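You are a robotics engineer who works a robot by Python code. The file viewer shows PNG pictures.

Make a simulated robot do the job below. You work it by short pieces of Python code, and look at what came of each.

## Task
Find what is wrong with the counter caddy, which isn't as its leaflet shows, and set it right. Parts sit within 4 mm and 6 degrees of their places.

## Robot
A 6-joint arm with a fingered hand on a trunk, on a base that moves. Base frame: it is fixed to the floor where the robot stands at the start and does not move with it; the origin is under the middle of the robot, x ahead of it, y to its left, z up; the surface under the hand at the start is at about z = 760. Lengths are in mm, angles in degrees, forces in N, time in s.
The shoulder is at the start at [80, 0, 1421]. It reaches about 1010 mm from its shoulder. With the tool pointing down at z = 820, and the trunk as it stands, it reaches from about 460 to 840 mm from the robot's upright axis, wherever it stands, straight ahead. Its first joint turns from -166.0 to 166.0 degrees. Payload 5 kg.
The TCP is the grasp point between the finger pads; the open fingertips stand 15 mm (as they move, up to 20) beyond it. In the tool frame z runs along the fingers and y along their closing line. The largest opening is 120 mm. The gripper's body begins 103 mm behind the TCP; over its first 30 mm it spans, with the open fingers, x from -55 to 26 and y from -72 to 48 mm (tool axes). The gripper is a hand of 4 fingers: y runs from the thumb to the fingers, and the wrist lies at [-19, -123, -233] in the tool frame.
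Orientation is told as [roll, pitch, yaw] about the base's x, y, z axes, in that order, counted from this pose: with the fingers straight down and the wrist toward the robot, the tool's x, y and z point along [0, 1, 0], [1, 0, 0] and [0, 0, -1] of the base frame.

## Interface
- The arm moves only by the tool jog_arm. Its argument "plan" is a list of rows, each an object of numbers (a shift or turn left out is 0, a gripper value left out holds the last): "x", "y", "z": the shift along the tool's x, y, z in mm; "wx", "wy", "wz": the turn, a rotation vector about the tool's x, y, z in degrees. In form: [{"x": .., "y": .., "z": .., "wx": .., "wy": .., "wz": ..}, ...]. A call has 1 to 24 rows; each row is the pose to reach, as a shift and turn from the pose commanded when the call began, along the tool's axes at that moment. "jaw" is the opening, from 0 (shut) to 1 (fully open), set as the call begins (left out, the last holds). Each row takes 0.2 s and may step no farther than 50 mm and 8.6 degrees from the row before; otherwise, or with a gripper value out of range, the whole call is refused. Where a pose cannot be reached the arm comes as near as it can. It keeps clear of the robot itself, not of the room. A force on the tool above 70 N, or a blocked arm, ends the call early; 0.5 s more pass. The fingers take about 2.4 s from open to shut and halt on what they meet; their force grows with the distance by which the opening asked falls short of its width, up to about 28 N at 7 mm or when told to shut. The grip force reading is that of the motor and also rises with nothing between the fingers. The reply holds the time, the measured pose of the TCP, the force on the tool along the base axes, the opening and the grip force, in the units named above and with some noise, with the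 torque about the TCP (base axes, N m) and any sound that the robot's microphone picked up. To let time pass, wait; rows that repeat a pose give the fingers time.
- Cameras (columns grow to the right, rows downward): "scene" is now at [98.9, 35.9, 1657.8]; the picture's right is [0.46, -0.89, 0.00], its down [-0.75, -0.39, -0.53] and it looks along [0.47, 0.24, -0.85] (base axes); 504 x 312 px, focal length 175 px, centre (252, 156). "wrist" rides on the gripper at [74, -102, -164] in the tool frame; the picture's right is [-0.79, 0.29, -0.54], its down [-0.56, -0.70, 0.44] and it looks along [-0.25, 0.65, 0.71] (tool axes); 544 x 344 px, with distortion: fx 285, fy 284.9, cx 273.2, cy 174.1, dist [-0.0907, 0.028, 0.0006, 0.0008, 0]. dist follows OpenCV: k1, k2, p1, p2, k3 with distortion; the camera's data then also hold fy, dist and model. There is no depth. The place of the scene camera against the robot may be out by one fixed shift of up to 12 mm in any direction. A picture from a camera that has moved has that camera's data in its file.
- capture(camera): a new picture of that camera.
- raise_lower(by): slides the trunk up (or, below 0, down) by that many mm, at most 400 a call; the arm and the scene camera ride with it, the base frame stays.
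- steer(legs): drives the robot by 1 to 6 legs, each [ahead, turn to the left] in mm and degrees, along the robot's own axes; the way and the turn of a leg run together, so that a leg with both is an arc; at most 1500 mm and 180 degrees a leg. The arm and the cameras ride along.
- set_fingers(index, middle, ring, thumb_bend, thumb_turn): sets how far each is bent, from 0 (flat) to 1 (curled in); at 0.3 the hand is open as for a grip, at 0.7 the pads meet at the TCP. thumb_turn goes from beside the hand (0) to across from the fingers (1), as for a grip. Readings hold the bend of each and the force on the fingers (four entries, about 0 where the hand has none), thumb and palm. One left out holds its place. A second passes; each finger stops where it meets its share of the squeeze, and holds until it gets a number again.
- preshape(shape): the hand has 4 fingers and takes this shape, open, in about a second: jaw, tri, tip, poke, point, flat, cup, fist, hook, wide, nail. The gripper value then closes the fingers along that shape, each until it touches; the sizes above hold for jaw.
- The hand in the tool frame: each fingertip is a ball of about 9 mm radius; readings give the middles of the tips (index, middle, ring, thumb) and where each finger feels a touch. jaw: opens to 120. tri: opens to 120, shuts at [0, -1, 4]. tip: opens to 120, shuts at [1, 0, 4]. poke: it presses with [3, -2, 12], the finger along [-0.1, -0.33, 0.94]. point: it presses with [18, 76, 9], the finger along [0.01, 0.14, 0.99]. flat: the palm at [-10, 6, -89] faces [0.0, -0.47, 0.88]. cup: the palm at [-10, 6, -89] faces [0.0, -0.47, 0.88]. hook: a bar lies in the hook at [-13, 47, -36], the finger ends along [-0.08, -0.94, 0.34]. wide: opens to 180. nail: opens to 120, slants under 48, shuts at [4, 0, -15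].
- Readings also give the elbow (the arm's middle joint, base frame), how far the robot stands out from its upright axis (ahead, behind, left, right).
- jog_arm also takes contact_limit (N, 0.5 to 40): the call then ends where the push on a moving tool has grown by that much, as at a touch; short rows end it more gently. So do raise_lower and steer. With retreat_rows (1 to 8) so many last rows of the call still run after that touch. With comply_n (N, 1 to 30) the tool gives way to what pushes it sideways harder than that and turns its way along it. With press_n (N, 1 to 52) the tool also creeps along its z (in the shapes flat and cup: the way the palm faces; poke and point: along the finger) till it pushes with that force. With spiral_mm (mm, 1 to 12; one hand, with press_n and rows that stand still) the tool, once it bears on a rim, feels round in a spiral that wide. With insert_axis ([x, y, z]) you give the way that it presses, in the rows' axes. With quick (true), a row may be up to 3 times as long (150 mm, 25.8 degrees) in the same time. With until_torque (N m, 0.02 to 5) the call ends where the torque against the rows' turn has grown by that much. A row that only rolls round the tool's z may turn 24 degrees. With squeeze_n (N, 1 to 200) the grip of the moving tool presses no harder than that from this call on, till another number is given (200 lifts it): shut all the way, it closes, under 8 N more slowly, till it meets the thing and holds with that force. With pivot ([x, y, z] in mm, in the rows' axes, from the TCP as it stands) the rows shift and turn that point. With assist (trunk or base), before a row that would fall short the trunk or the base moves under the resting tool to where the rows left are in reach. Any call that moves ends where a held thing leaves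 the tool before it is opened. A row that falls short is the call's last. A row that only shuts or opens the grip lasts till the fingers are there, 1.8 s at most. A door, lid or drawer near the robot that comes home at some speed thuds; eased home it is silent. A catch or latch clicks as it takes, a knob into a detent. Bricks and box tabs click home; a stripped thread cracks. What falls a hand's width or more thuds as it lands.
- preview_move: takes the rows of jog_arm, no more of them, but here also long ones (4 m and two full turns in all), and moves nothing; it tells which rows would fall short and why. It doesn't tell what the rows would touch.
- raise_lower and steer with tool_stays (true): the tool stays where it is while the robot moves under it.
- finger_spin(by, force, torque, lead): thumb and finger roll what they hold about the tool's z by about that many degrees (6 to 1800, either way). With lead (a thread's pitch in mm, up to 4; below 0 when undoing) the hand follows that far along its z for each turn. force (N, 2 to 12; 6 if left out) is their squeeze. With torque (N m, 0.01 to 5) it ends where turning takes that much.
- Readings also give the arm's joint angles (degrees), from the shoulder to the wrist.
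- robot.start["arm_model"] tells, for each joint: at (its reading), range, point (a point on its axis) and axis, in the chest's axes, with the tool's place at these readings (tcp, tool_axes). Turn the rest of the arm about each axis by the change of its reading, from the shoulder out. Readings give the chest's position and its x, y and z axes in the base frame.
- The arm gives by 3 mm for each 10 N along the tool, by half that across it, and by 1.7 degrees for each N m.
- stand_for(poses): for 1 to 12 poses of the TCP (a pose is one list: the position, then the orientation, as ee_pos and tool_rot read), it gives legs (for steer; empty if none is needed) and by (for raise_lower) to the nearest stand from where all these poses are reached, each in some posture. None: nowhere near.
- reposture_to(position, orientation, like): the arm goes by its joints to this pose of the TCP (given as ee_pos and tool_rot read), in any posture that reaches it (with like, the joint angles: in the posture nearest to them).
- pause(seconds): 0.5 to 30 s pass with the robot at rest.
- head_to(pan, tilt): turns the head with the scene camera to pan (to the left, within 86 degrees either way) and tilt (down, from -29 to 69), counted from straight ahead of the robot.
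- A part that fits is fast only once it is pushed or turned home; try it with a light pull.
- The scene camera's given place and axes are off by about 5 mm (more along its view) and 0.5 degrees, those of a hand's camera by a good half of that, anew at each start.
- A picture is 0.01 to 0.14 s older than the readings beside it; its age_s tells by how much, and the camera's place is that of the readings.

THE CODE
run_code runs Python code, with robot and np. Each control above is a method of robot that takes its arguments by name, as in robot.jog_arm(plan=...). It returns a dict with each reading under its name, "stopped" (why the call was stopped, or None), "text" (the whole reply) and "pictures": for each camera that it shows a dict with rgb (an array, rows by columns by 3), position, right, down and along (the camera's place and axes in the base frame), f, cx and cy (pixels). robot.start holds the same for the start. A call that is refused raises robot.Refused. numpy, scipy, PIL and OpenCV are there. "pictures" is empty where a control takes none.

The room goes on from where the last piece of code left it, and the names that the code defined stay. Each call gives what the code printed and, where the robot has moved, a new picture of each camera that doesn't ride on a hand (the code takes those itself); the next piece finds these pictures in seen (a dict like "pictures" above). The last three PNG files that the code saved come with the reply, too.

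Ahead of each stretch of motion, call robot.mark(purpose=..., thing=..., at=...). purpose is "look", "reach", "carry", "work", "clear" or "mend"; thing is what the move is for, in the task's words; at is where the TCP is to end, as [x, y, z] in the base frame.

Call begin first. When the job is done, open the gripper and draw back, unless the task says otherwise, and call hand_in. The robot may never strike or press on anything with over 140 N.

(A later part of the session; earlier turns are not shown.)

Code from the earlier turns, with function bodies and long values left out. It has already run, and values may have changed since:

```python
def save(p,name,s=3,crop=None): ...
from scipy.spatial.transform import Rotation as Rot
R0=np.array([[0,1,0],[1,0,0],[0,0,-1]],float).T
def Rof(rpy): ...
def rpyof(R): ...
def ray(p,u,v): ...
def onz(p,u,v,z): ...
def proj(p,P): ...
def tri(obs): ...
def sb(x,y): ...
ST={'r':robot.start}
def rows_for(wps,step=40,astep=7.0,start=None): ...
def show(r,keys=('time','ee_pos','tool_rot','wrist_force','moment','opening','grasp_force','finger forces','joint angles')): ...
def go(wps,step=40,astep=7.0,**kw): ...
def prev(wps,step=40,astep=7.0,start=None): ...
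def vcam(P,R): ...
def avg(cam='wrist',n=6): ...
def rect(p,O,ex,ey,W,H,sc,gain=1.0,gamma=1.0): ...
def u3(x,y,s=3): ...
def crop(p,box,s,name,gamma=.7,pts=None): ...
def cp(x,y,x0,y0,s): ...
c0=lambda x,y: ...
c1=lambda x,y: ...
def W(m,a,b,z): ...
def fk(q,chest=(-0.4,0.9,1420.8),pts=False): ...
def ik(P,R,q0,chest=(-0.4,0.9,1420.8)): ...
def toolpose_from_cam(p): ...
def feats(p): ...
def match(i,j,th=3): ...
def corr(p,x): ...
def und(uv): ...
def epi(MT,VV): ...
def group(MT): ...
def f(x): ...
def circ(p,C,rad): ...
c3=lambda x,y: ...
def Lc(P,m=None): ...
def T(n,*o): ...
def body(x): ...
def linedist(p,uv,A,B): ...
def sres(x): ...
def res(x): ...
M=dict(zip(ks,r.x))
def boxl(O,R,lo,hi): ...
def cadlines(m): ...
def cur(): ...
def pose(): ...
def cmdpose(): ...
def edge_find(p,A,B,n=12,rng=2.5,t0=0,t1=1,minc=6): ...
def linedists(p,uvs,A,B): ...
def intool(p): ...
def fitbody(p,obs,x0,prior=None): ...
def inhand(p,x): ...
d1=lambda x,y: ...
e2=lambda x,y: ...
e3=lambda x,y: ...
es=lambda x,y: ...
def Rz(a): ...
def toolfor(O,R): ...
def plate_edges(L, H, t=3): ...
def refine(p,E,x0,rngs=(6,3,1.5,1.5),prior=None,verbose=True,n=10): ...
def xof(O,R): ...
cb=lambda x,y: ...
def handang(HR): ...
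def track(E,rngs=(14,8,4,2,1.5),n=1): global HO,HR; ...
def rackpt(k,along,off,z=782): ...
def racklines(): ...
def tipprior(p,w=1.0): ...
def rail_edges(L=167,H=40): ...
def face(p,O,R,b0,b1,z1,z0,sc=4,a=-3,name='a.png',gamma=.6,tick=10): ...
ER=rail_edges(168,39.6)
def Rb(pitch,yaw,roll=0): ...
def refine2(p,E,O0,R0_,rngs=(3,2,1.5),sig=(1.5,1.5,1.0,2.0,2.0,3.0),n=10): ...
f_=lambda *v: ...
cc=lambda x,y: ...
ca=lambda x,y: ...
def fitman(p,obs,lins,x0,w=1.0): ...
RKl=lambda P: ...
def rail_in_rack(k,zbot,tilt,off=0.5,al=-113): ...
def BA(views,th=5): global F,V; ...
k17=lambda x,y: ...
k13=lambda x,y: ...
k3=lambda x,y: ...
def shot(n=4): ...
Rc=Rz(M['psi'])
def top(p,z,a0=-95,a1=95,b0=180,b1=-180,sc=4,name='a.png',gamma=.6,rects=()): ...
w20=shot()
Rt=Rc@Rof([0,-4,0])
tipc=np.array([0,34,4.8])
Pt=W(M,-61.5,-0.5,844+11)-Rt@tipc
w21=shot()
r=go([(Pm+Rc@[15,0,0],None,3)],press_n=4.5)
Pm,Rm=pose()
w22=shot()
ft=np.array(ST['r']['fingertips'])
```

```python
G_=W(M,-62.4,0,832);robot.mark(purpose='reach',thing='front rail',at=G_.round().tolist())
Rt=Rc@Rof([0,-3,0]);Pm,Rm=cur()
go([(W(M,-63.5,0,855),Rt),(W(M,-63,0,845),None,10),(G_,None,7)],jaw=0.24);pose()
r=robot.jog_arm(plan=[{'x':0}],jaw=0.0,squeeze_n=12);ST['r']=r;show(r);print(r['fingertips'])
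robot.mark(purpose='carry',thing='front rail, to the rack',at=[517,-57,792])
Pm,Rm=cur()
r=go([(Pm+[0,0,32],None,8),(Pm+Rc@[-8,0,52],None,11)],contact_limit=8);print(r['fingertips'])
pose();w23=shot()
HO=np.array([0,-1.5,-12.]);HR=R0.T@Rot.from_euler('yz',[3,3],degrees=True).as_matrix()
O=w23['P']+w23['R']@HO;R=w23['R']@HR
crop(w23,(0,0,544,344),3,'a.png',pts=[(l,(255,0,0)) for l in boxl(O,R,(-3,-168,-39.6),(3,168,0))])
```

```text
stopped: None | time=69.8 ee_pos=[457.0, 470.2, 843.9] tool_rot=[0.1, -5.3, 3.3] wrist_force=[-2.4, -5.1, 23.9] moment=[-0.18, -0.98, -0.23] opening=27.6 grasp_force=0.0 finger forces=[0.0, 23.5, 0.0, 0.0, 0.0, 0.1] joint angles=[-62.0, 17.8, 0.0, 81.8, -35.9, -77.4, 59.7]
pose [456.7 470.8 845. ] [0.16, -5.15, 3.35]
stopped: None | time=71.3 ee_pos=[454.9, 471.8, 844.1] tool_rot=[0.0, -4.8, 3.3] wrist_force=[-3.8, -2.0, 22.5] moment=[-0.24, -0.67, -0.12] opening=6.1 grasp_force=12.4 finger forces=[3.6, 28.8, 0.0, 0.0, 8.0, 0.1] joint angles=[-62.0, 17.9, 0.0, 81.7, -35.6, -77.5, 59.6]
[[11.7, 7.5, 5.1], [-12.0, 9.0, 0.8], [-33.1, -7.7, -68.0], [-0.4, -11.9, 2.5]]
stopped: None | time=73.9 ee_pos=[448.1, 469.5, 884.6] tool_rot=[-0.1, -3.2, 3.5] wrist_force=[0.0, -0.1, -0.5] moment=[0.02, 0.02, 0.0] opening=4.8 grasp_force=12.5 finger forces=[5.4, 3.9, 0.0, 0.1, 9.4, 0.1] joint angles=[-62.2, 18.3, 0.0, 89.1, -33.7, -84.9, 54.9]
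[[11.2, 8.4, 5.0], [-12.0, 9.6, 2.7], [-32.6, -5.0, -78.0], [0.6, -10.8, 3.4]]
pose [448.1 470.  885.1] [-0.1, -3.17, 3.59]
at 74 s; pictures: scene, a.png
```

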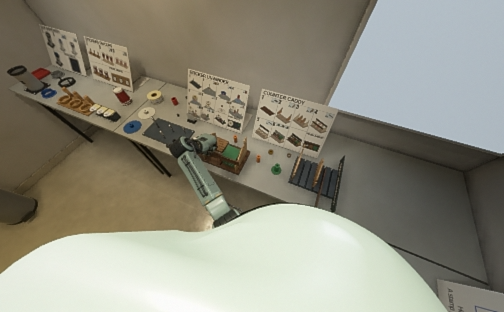

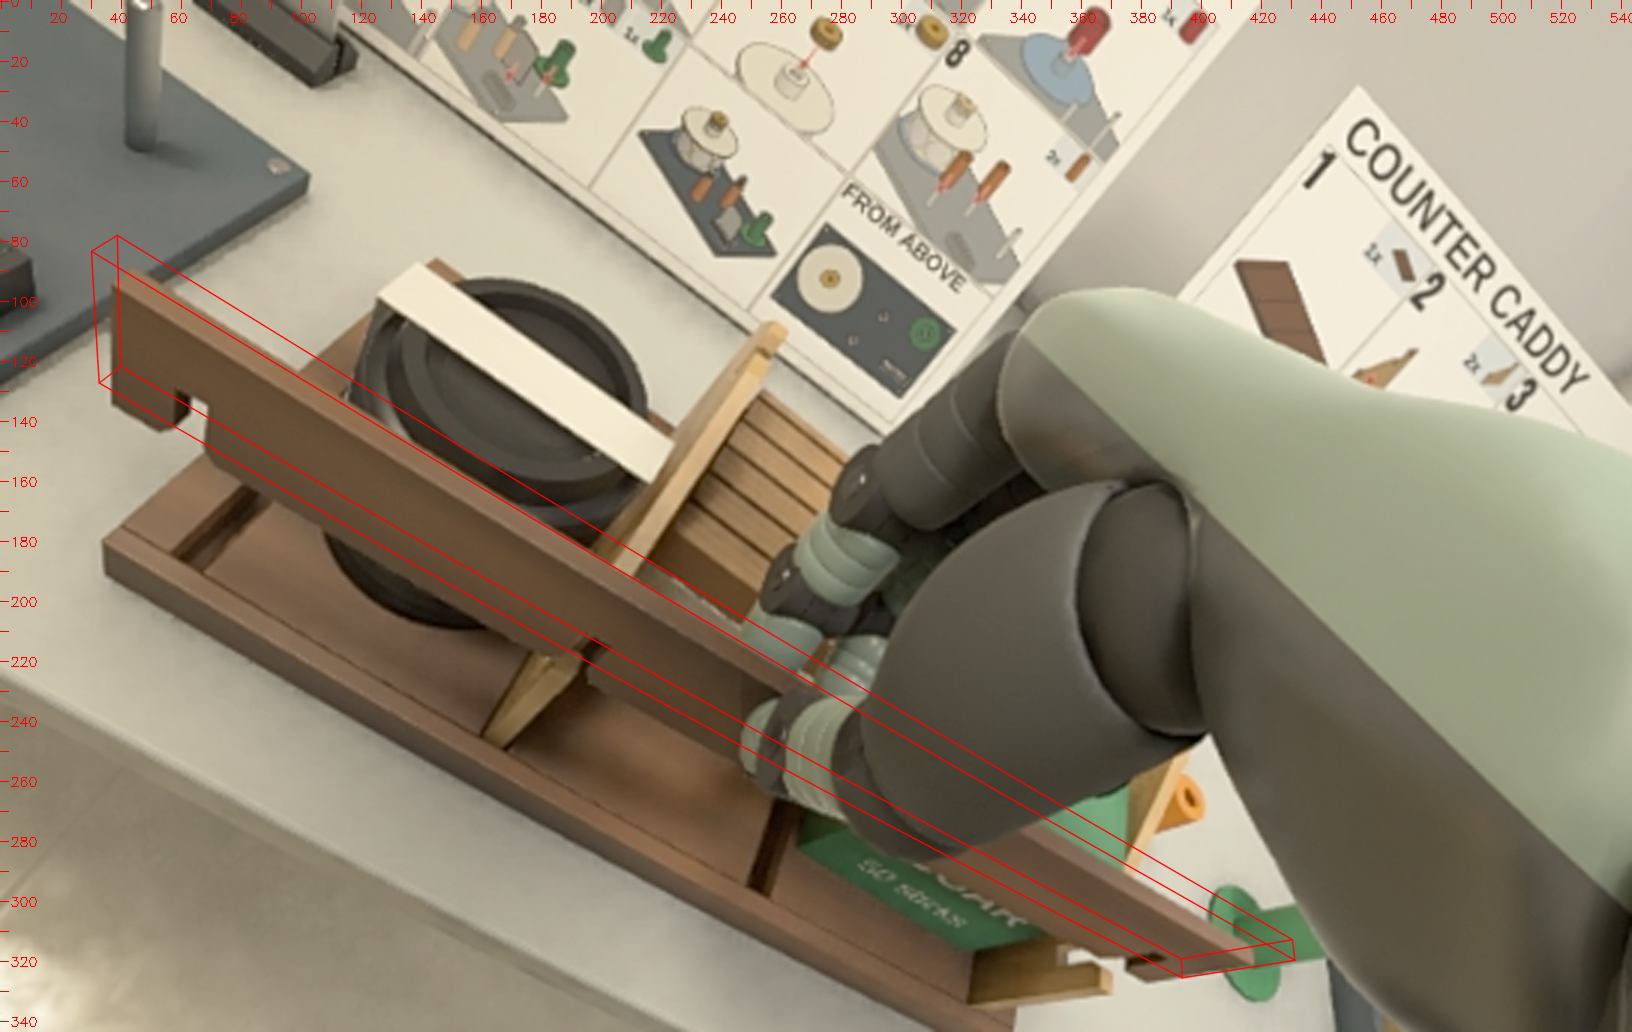

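```python
ca=lambda x,y:cp(x,y,0,0,3)
obs=[(ca(111,286),(-3,168,0)),(ca(136,270),(3,168,0)),(ca(112,403),(-3,168,-39.6)),(ca(1252,964),(-3,-168,0)),(ca(1252,946),(3,-168,0)),(ca(1147,982),(-3,-168,-39.6))]
x=fitbody(w23,obs,xof(O,R));O,R=refine2(w23,ER,*body(x),rngs=(2,1.5),sig=(3,3,3,3,3,3));HO,HR=inhand(w23,xof(O,R));print(HO,handang(HR))
ft=np.array(ST['r']['fingertips']);print('tips vs plate',[(HR.T@(t-HO)) for t in ft],ST['r'].get('touch'))
print([(HR.T@(np.array(t)-HO)) for t in ST['r']['touch'] if t])
crop(w23,(190,100,340,300),6,'a.png');top(w23,845,-90,80,110,-90,5,name='b.png',rects=[(-54.7,23.6,-43.2,41.9),(-17,61,-43.2,41.9)])
top(w23,783,-95,95,180,-180,4,name='c.png',rects=[(-81.5,81.5,-169.4,169.4),(-74.8,74.8,-54.6,-45.3),(-74.8,74.8,144.9,154.2)])
```

```text
fit [447.9 468.8 884.6   0.5   0.2   6.2] res [ 0.1 -0.3 -0.3 -0.2  0.3  0.6  0.3  0.4 -0.3 -0.2 -0.1 -0.2]
edges [9, 9, 10, 8, 10, 10] med 0.07 max 0.8 delta [ 0.   0.  -0.   0.1  0.9  0. ] pose [448.  468.8 884.6   0.6   1.    6.3]
[-1.2 -0.2  0.4] [0.9 4.2 2.7]
tips vs plate [array([ 9.5, 11.9, -4. ]), array([  9.4, -11.3,  -1.4]), array([-12. , -30. ,  78.2]), array([-10.2,   2.2,  -3.7])] [[11.7, 1.9, 4.2], [-11.2, 3.0, 1.6], None, [-0.2, -2.6, 3.4]]
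[array([ 3. , 12.7, -3.7]), array([  2.8, -10.2,  -0.8]), array([-2.1,  1. , -3.1])]
at 74 s; pictures: a.png, b.png, c.png
```

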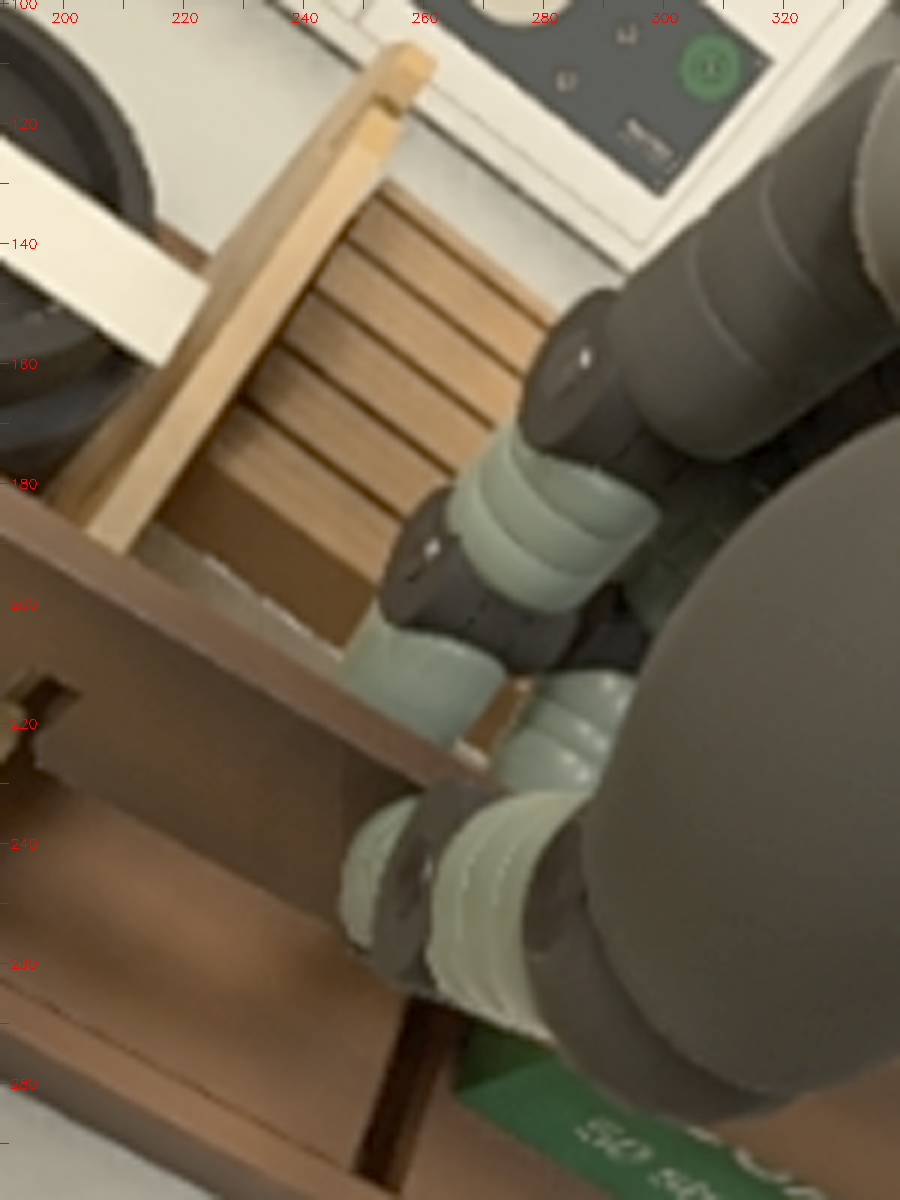

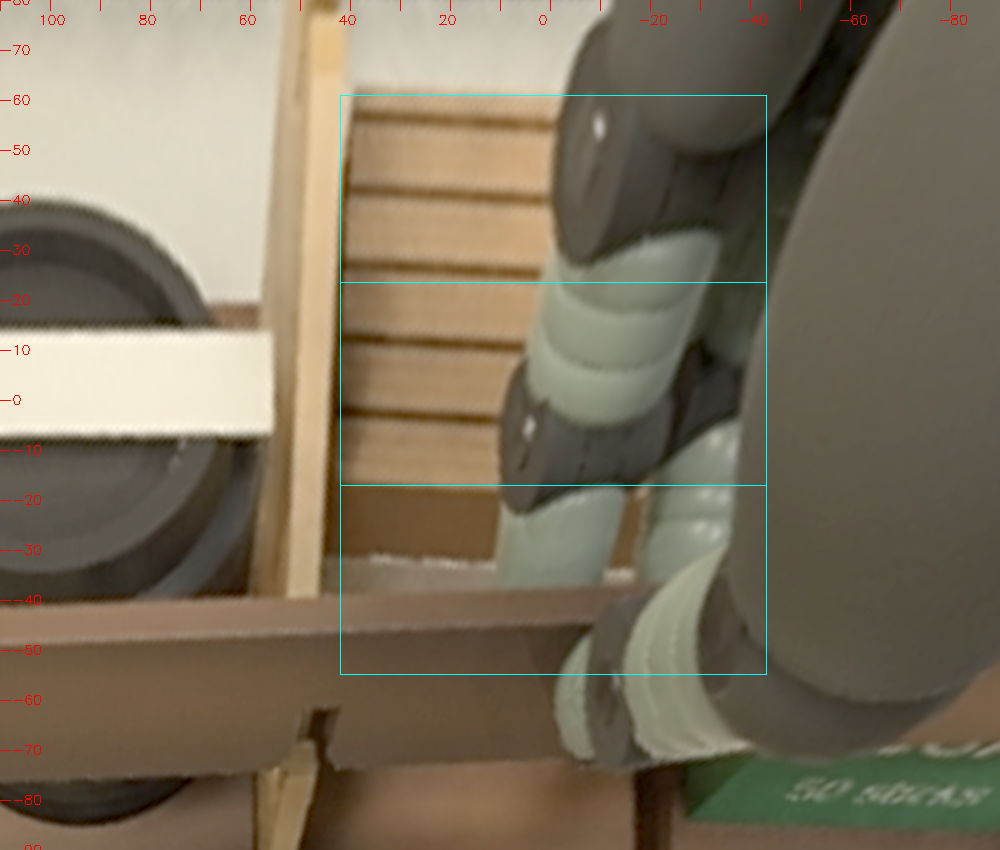

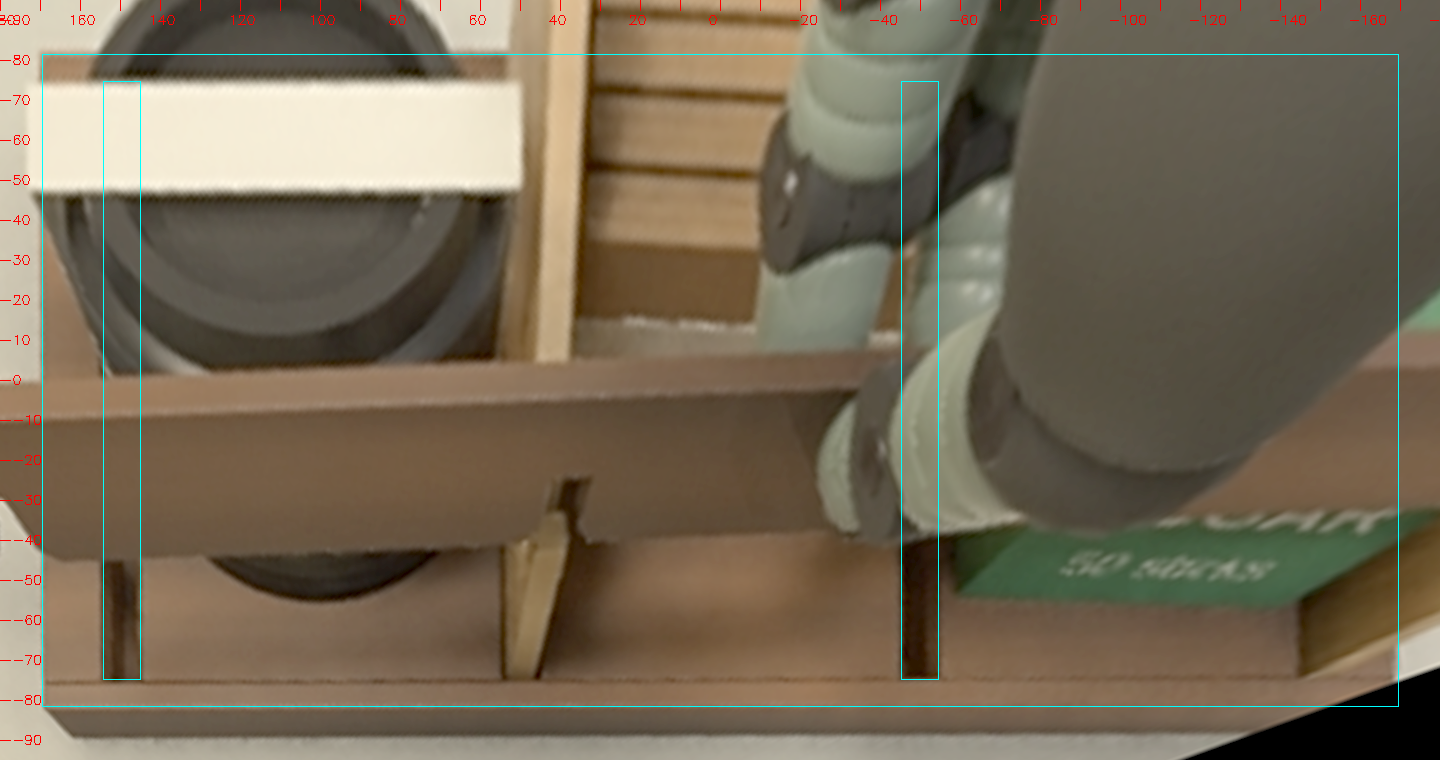

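```python
robot.mark(purpose='mend',thing='front rail, deeper grip',at=W(M,-62.4,0,833).round().tolist())
A1=toolfor(W(M,-62.4,0,884),Rc);A2=toolfor(W(M,-62.4,0,845),Rc)
r=go([(*A1,3.5),(*A2,5)],astep=1.5,contact_limit=4);Pm,Rm=pose();print(r['fingertips'])
w24=shot();O,R=refine2(w24,ER,w24['P']+w24['R']@HO,w24['R']@HR);print(Lc(O))
crop(w24,(0,0,544,344),3,'a.png',pts=[(l,(255,0,0)) for l in boxl(O,R,(-3,-168,-39.6),(3,168,0))])
```

```text
stopped: stopped in row 10: the force on the tool changed by as much as was asked; the commanded pose now lies on the row's line, as far along as the tool got | time=76.6 ee_pos=[453.1, 471.3, 847.5] tool_rot=[-0.8, -4.2, 1.1] wrist_force=[0.2, 1.4, 0.7] moment=[-0.01, -0.03, 0.02] opening=4.7 grasp_force=12.2 finger forces=[4.7, 5.1, 0.1, 0.0, 9.4, 0.1] joint angles=[-62.5, 18.7, 0.0, 81.7, -36.2, -80.4, 60.9]
pose [454.1 469.7 848. ] [-0.58, -4.17, 1.22]
[[12.3, 9.1, 5.2], [-11.4, 10.4, 2.0], [-32.6, -5.0, -78.0], [0.6, -10.8, 3.4]]
edges [8, 9, 7, 9, 10, 10] med 0.1 max 1.2 delta [ 0.1  1.  -0.  -2.4 -1.6 -0.2] pose [454.  469.6 847.5  -2.3  -1.5   3.7]
[-62.3  -1.  847.5]
at 77 s; pictures: scene, a.png
```

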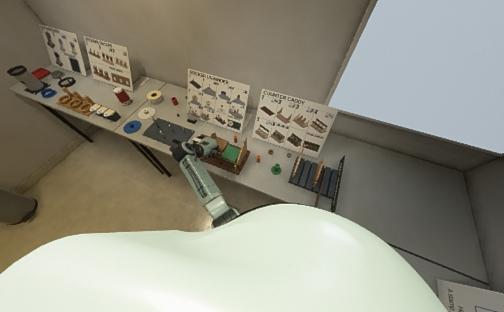

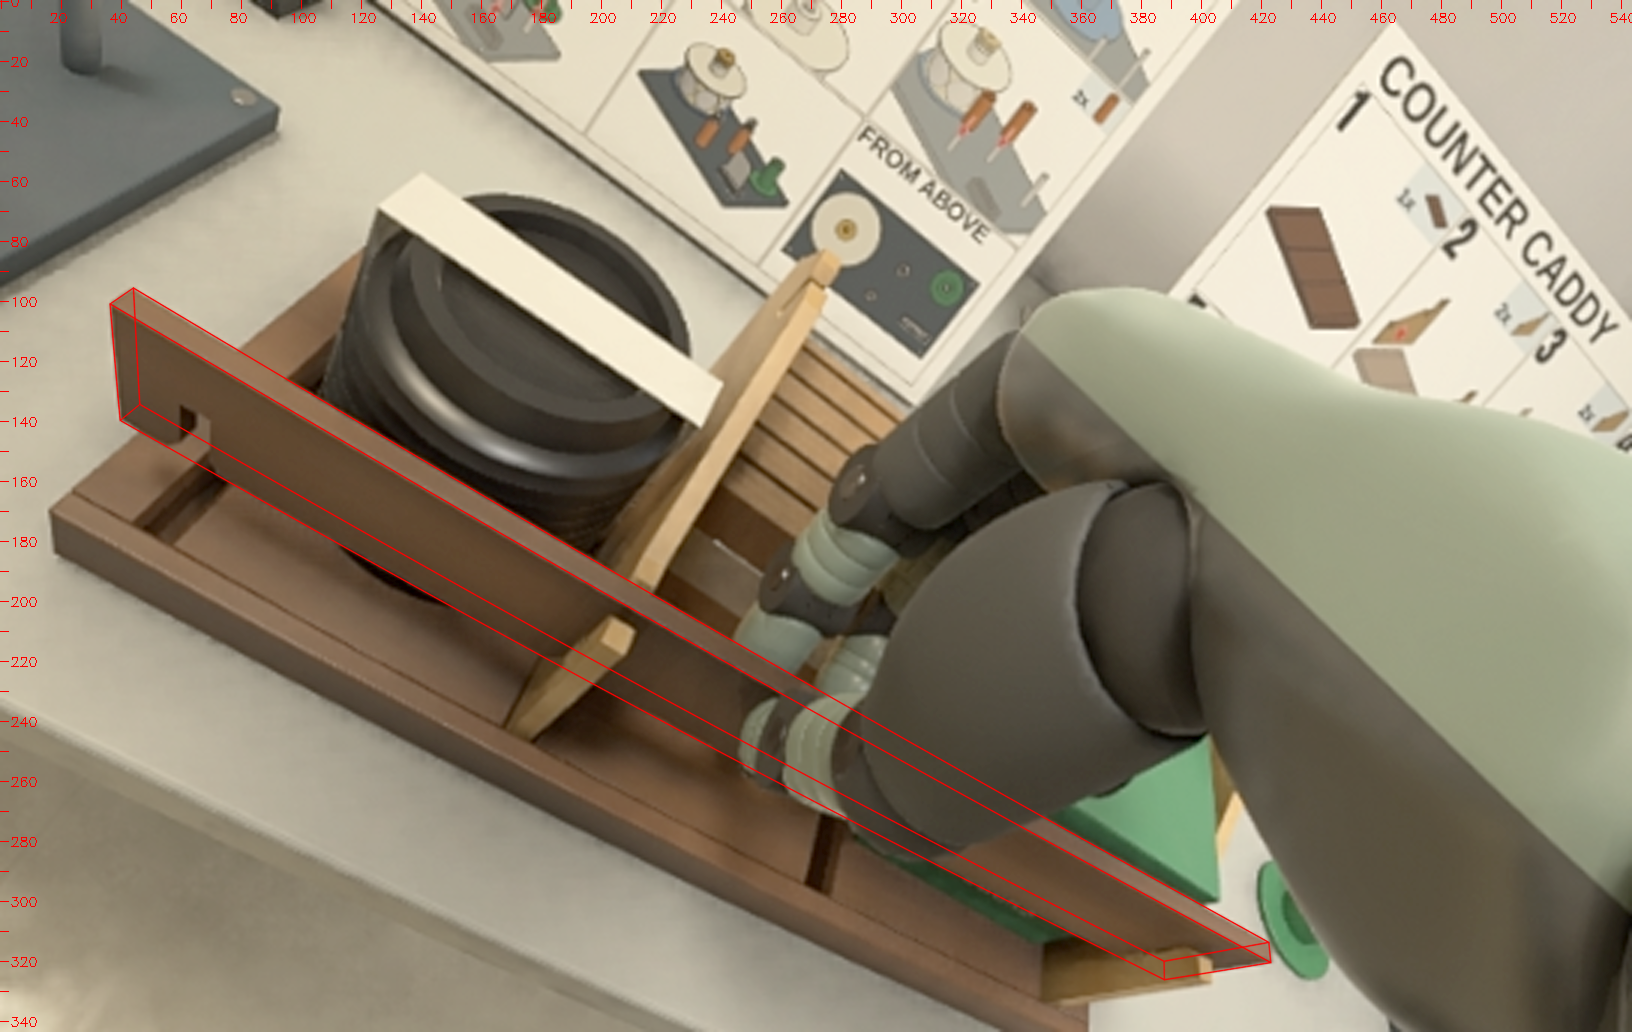

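```python
Pm,Rm=cur();Rt=Rc@Rof([0,-3,0]);G_=W(M,-63.4,0,833)
r=robot.jog_arm(plan=[{'x':0}],jaw=0.15);ST['r']=r;show(r);print(r['fingertips'])
r=go([(G_,Rt,4)],contact_limit=4);Pm,Rm=pose();print(Lc(Pm),r['fingertips'],r.get('touch'))
w25=shot();O,R=refine2(w25,ER,W(M,-62.4,0,844),Rc,sig=(3,3,3,3,3,3));print(Lc(O))
crop(w25,(0,0,544,344),3,'a.png',pts=[(l,(255,0,0)) for l in boxl(O,R,(-3,-168,-39.6),(3,168,0))])
```

```text
stopped: None | time=78.1 ee_pos=[453.1, 471.4, 847.8] tool_rot=[-0.7, -4.2, 1.0] wrist_force=[0.3, -0.3, 0.5] moment=[0.02, -0.03, -0.01] opening=18.1 grasp_force=0.1 finger forces=[0.0, 0.0, 0.0, 0.0, 0.1, 0.1] joint angles=[-62.5, 18.8, 0.0, 81.7, -36.2, -80.4, 60.9]
[[10.7, 18.4, 4.6], [-11.7, 19.2, 3.8], [-32.7, -7.8, -66.4], [-0.3, -19.3, 4.5]]
stopped: None | time=79.4 ee_pos=[452.6, 472.5, 833.1] tool_rot=[-0.2, -3.1, 3.3] wrist_force=[-1.0, 0.4, 1.5] moment=[-0.03, -0.11, -0.01] opening=17.0 grasp_force=0.1 finger forces=[0.0, 1.9, 0.0, 0.1, 0.1, 0.0] joint angles=[-61.8, 18.1, 0.0, 80.5, -34.3, -77.6, 59.6]
pose [452.1 472.1 833.8] [-0.21, -3.06, 3.41]
[-64.    1.6 833.8] [[10.7, 18.4, 4.6], [-10.9, 17.1, 5.2], [-32.8, -8.6, -65.0], [-0.3, -19.3, 4.5]] [None, [-10.8, 47.5, -10.2], None, None]
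edges [9, 10, 8, 10, 10, 8] med 0.06 max 1.2 delta [-0.7 -0.3  0.2 -0.1 -0.   0. ] pose [453.1 470.2 844.2  -0.1  -0.    3.7]
[-63.1  -0.3 844.2]
at 79 s; pictures: scene, a.png
```

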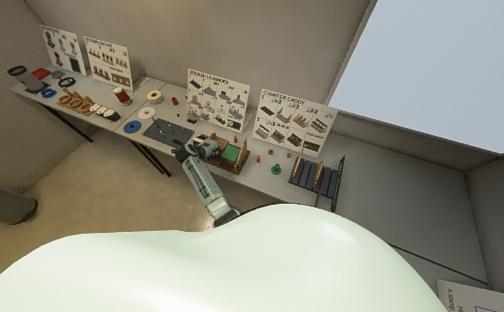

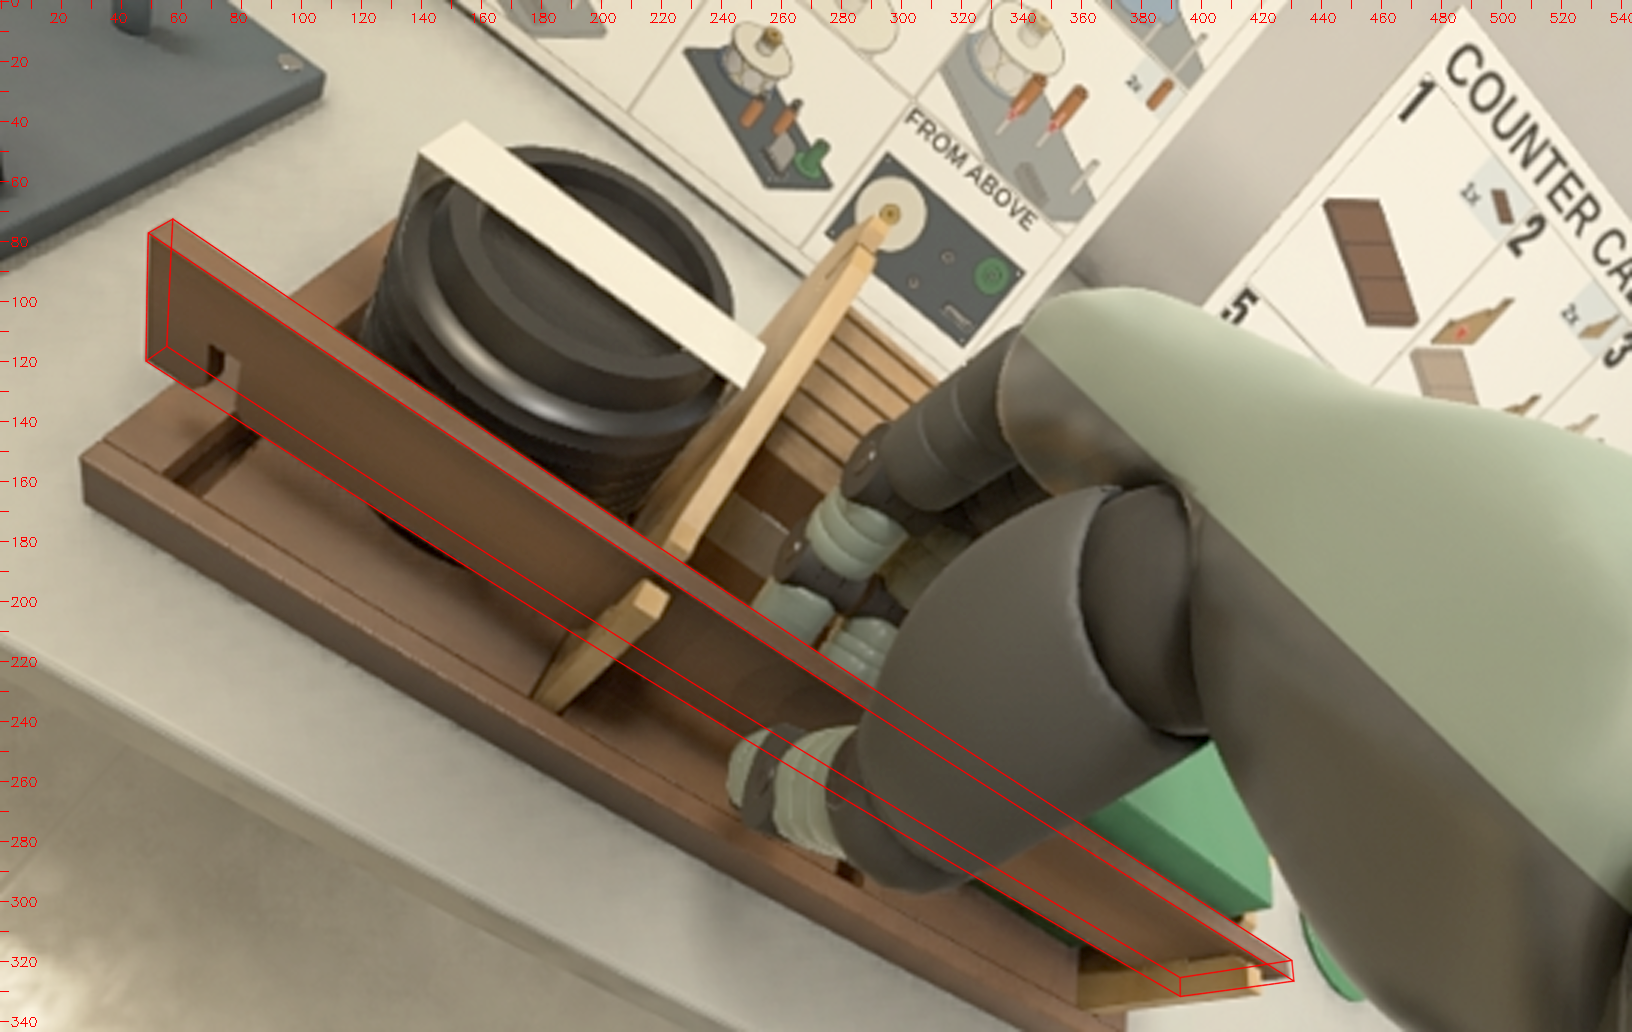

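```python
r=robot.jog_arm(plan=[{'x':0}],jaw=0.0,squeeze_n=12);ST['r']=r;show(r);print(r['fingertips'])
robot.mark(purpose='carry',thing='front rail, to the rack',at=[517,-57,792])
Pm,Rm=cur()
r=go([(Pm+[0,0,40],None,8),(Pm+Rc@[-8,0,58],None,10)],contact_limit=8);print(r['fingertips'])
pose();w26=shot()
HO=np.array([-1.8,-0.5,-11.]);HR=R0.T@Rot.from_euler('yz',[3,2],degrees=True).as_matrix()
O,R=refine2(w26,ER,w26['P']+w26['R']@HO,w26['R']@HR,rngs=(7,4,2,1.5),sig=(2,2,2,3,3,4));h=inhand(w26,xof(O,R));print(h[0],handang(h[1]))
crop(w26,(0,0,544,344),3,'a.png',pts=[(l,(255,0,0)) for l in boxl(O,R,(-3,-168,-39.6),(3,168,0))])
```

```text
stopped: None | time=80.9 ee_pos=[453.4, 471.8, 831.8] tool_rot=[-0.2, -2.9, 3.3] wrist_force=[2.6, -0.5, 1.3] moment=[-0.01, 0.02, 0.0] opening=1.1 grasp_force=12.3 finger forces=[6.3, 5.3, 0.0, 0.0, 10.2, 0.0] joint angles=[-61.7, 18.2, 0.0, 80.4, -34.2, -77.5, 59.5]
[[11.2, 9.0, 5.4], [-11.8, 10.6, 4.8], [-32.2, -7.8, -72.3], [0.7, -11.5, 3.4]]
stopped: None | time=83.6 ee_pos=[445.0, 471.1, 890.4] tool_rot=[-0.1, -3.0, 3.2] wrist_force=[-0.1, -0.3, -0.8] moment=[0.0, 0.01, 0.0] opening=1.1 grasp_force=12.2 finger forces=[5.7, 5.3, 0.1, 0.1, 11.1, 0.0] joint angles=[-62.5, 18.5, 0.0, 89.8, -33.6, -85.9, 54.7]
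[[11.2, 9.0, 5.4], [-11.3, 9.2, 5.5], [-32.5, -4.4, -78.5], [0.7, -11.5, 3.4]]
pose [444.6 471.4 890.8] [-0.07, -2.94, 3.37]
edges [9, 10, 10, 7, 10, 9] med 0.08 max 1.1 delta [ 0.5  0.  -0.  -0.1  0.4 -1.5] pose [444.1 469.6 901.8  -0.3   0.5   3.9]
[ -1.8  -0.  -11. ] [-0.2  3.4  0.5]
at 84 s; pictures: scene, a.png
```

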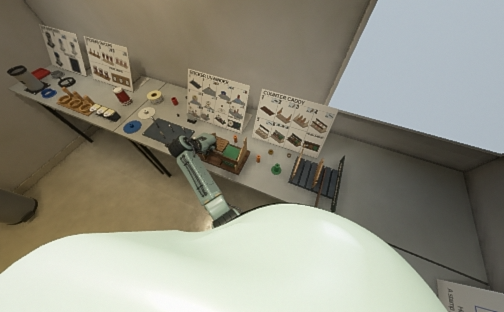

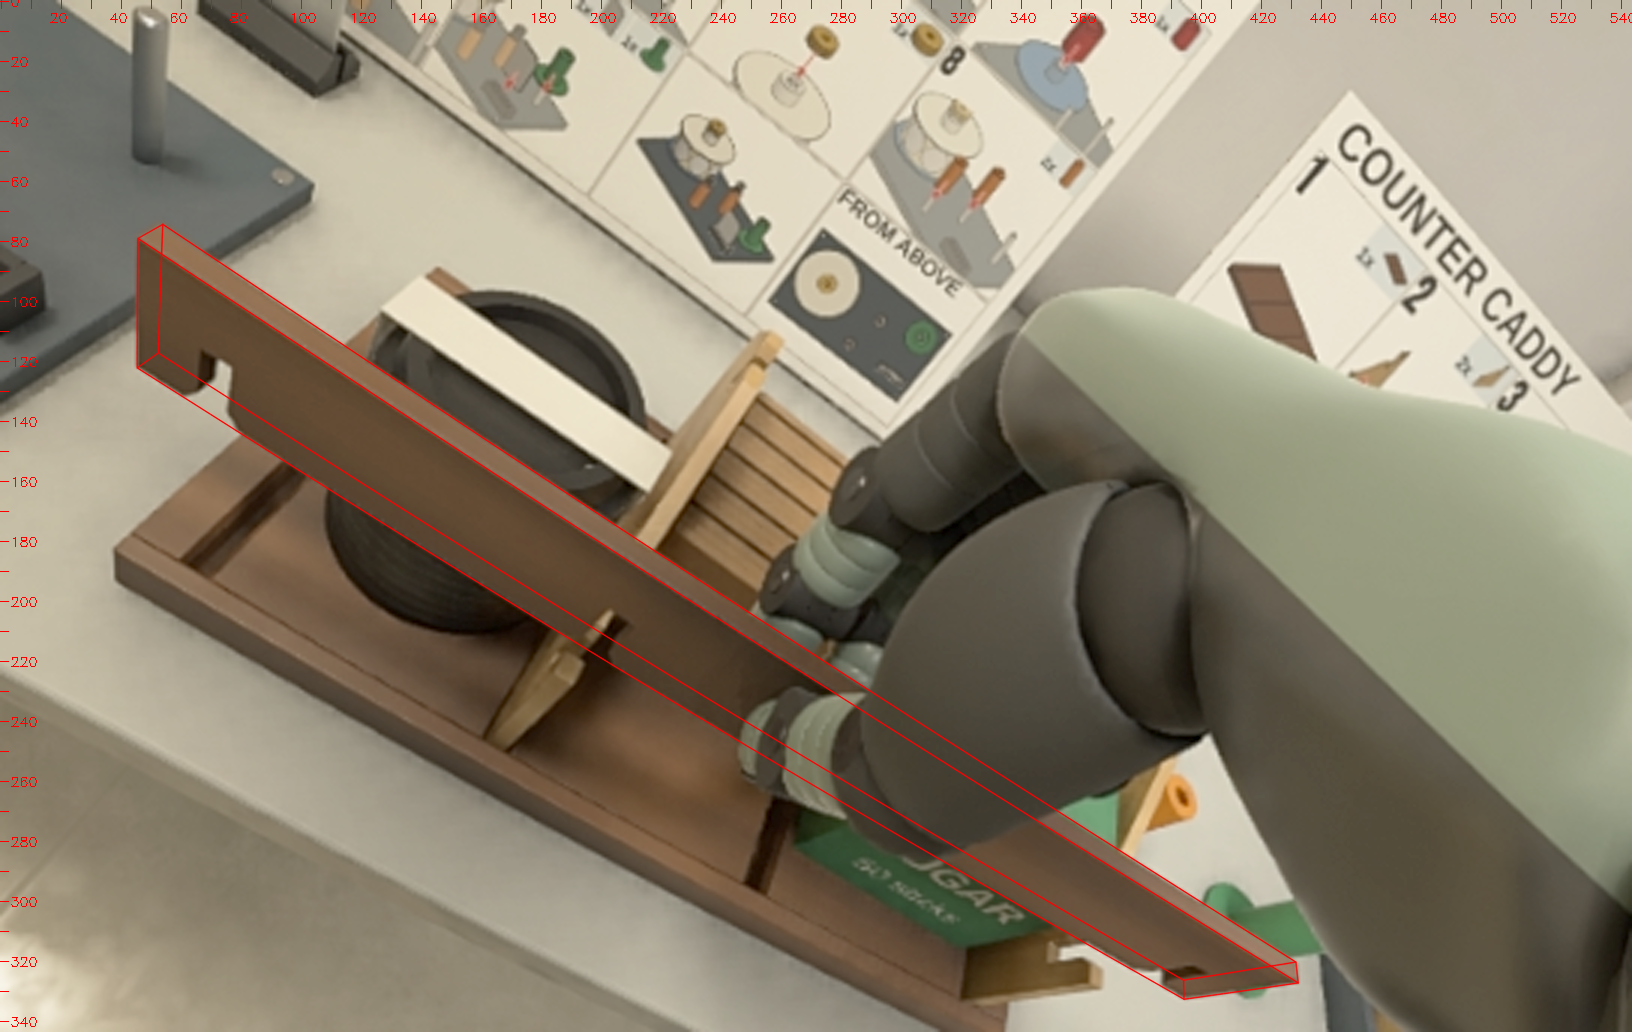

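```python
HO,HR=h
Pa,Ra=toolfor(rackpt(3,-115,0.5,782+12+40),Rz(3.76-90));print(Pa,rpyof(Ra))
Pm,Rm=cur()
wps=[((452,440,945),Rb(-4,2),32),((500,300,970),Rb(-7,-15)),((545,115,966),Rb(-11,-55)),((537,-10,950),Rb(-12,-82)),(Pa+[4,3,78],Rb(-7,-87)),(Pa+[0,0,25],Ra,30),(Pa,Ra,13)]
print(len(rows_for(wps,46,7.5)))
pr=prev(wps,46,7.5)
if 'every row is in reach' in pr:
    go(wps,46,7.5);pose();w27=shot()
    O,R=refine2(w27,ER,w27['P']+w27['R']@HO,w27['R']@HR,rngs=(6,4,2,1.5),sig=(2,2,2,3,3,4));h=inhand(w27,xof(O,R));print(h[0],handang(h[1]))
    print('bottom in rack frame',RKl(O+R@[0,168,-39.6]),RKl(O+R@[0,25,-39.6]),RKl(O+R@[0,-168,-39.6]))
    crop(w27,(0,0,544,344),3,'a.png',pts=[(l,(255,0,0)) for l in boxl(O,R,(-3,-168,-39.6),(3,168,0))]+[(l,(0,255,255)) for l in racklines()])
```

```text
[513.2 -56.7 823.1] [  0.2  -3.4 -86.8]
22
every row is in reach
fingertips at the last pose, as now bent (base frame): [[525.0, -66.0, 819.0], [503.0, -67.0, 819.0], [479.0, -49.0, 901.0], [513.0, -46.0, 820.0]]
stopped: None | time=88.4 ee_pos=[513.2, -56.9, 825.0] tool_rot=[0.3, -3.5, -86.7] wrist_force=[0.0, 0.1, -0.2] moment=[0.01, -0.01, -0.02] opening=2.1 grasp_force=11.4 finger forces=[6.2, 5.1, 0.1, 0.1, 11.3, 0.1] joint angles=[-11.0, 4.8, 0.0, 97.0, -41.6, -103.7, 88.2]
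pose [514.  -56.8 825.5] [0.27, -3.5, -86.67]
edges [4, 10, 10, 0, 10, 9] med 0.29 max 1.2 delta [ 0.3 -0.8 -3.5  1.6  2.4  1.6] pose [511.4 -56.6 832.9   1.7   2.2 -84.5]
[-2.6  0.1 -7.4] [1.5 5.7 2.2]
bottom in rack frame [ 54.  157.4 798.2] [-88.9 153.2 794. ] [-281.7  147.5  788.4]
at 88 s; pictures: scene, a.png
```

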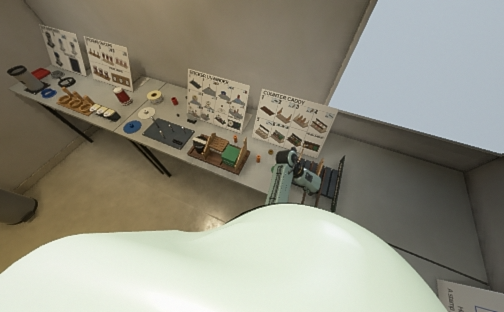

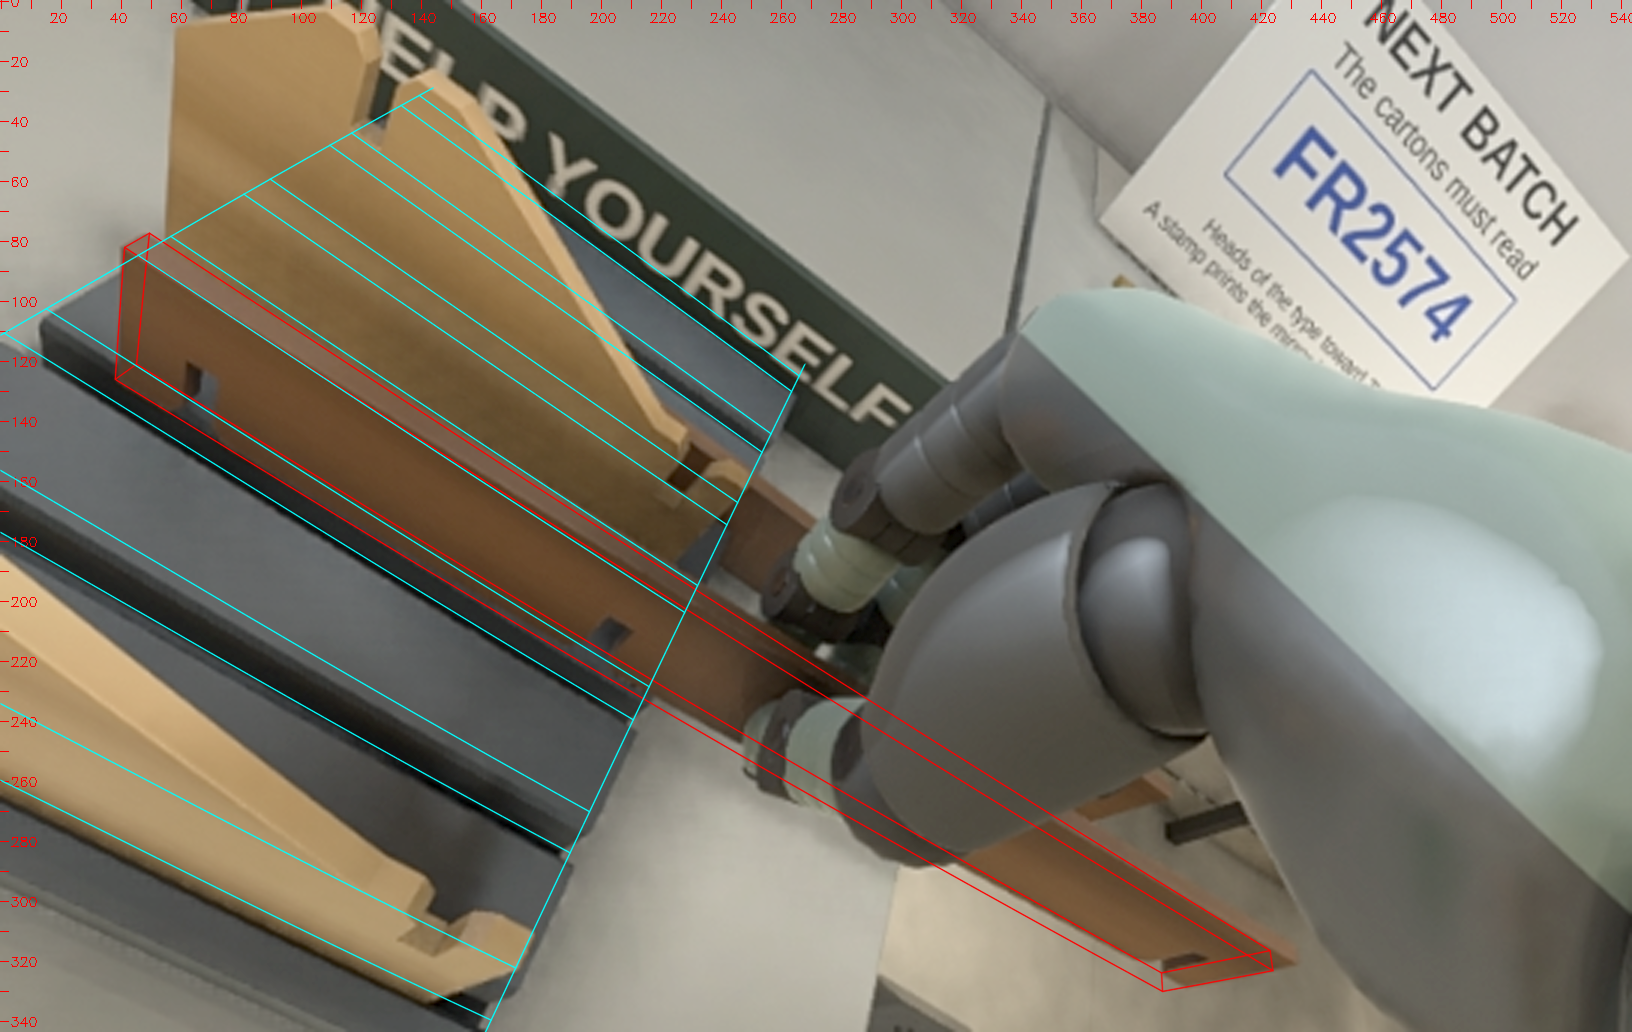

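```python
crop(w27,(0,65,250,344),5,'a.png',gamma=.5);crop(w27,(310,255,445,340),10,'b.png',gamma=.8)
```

```text
at 88 s; pictures: a.png, b.png
```

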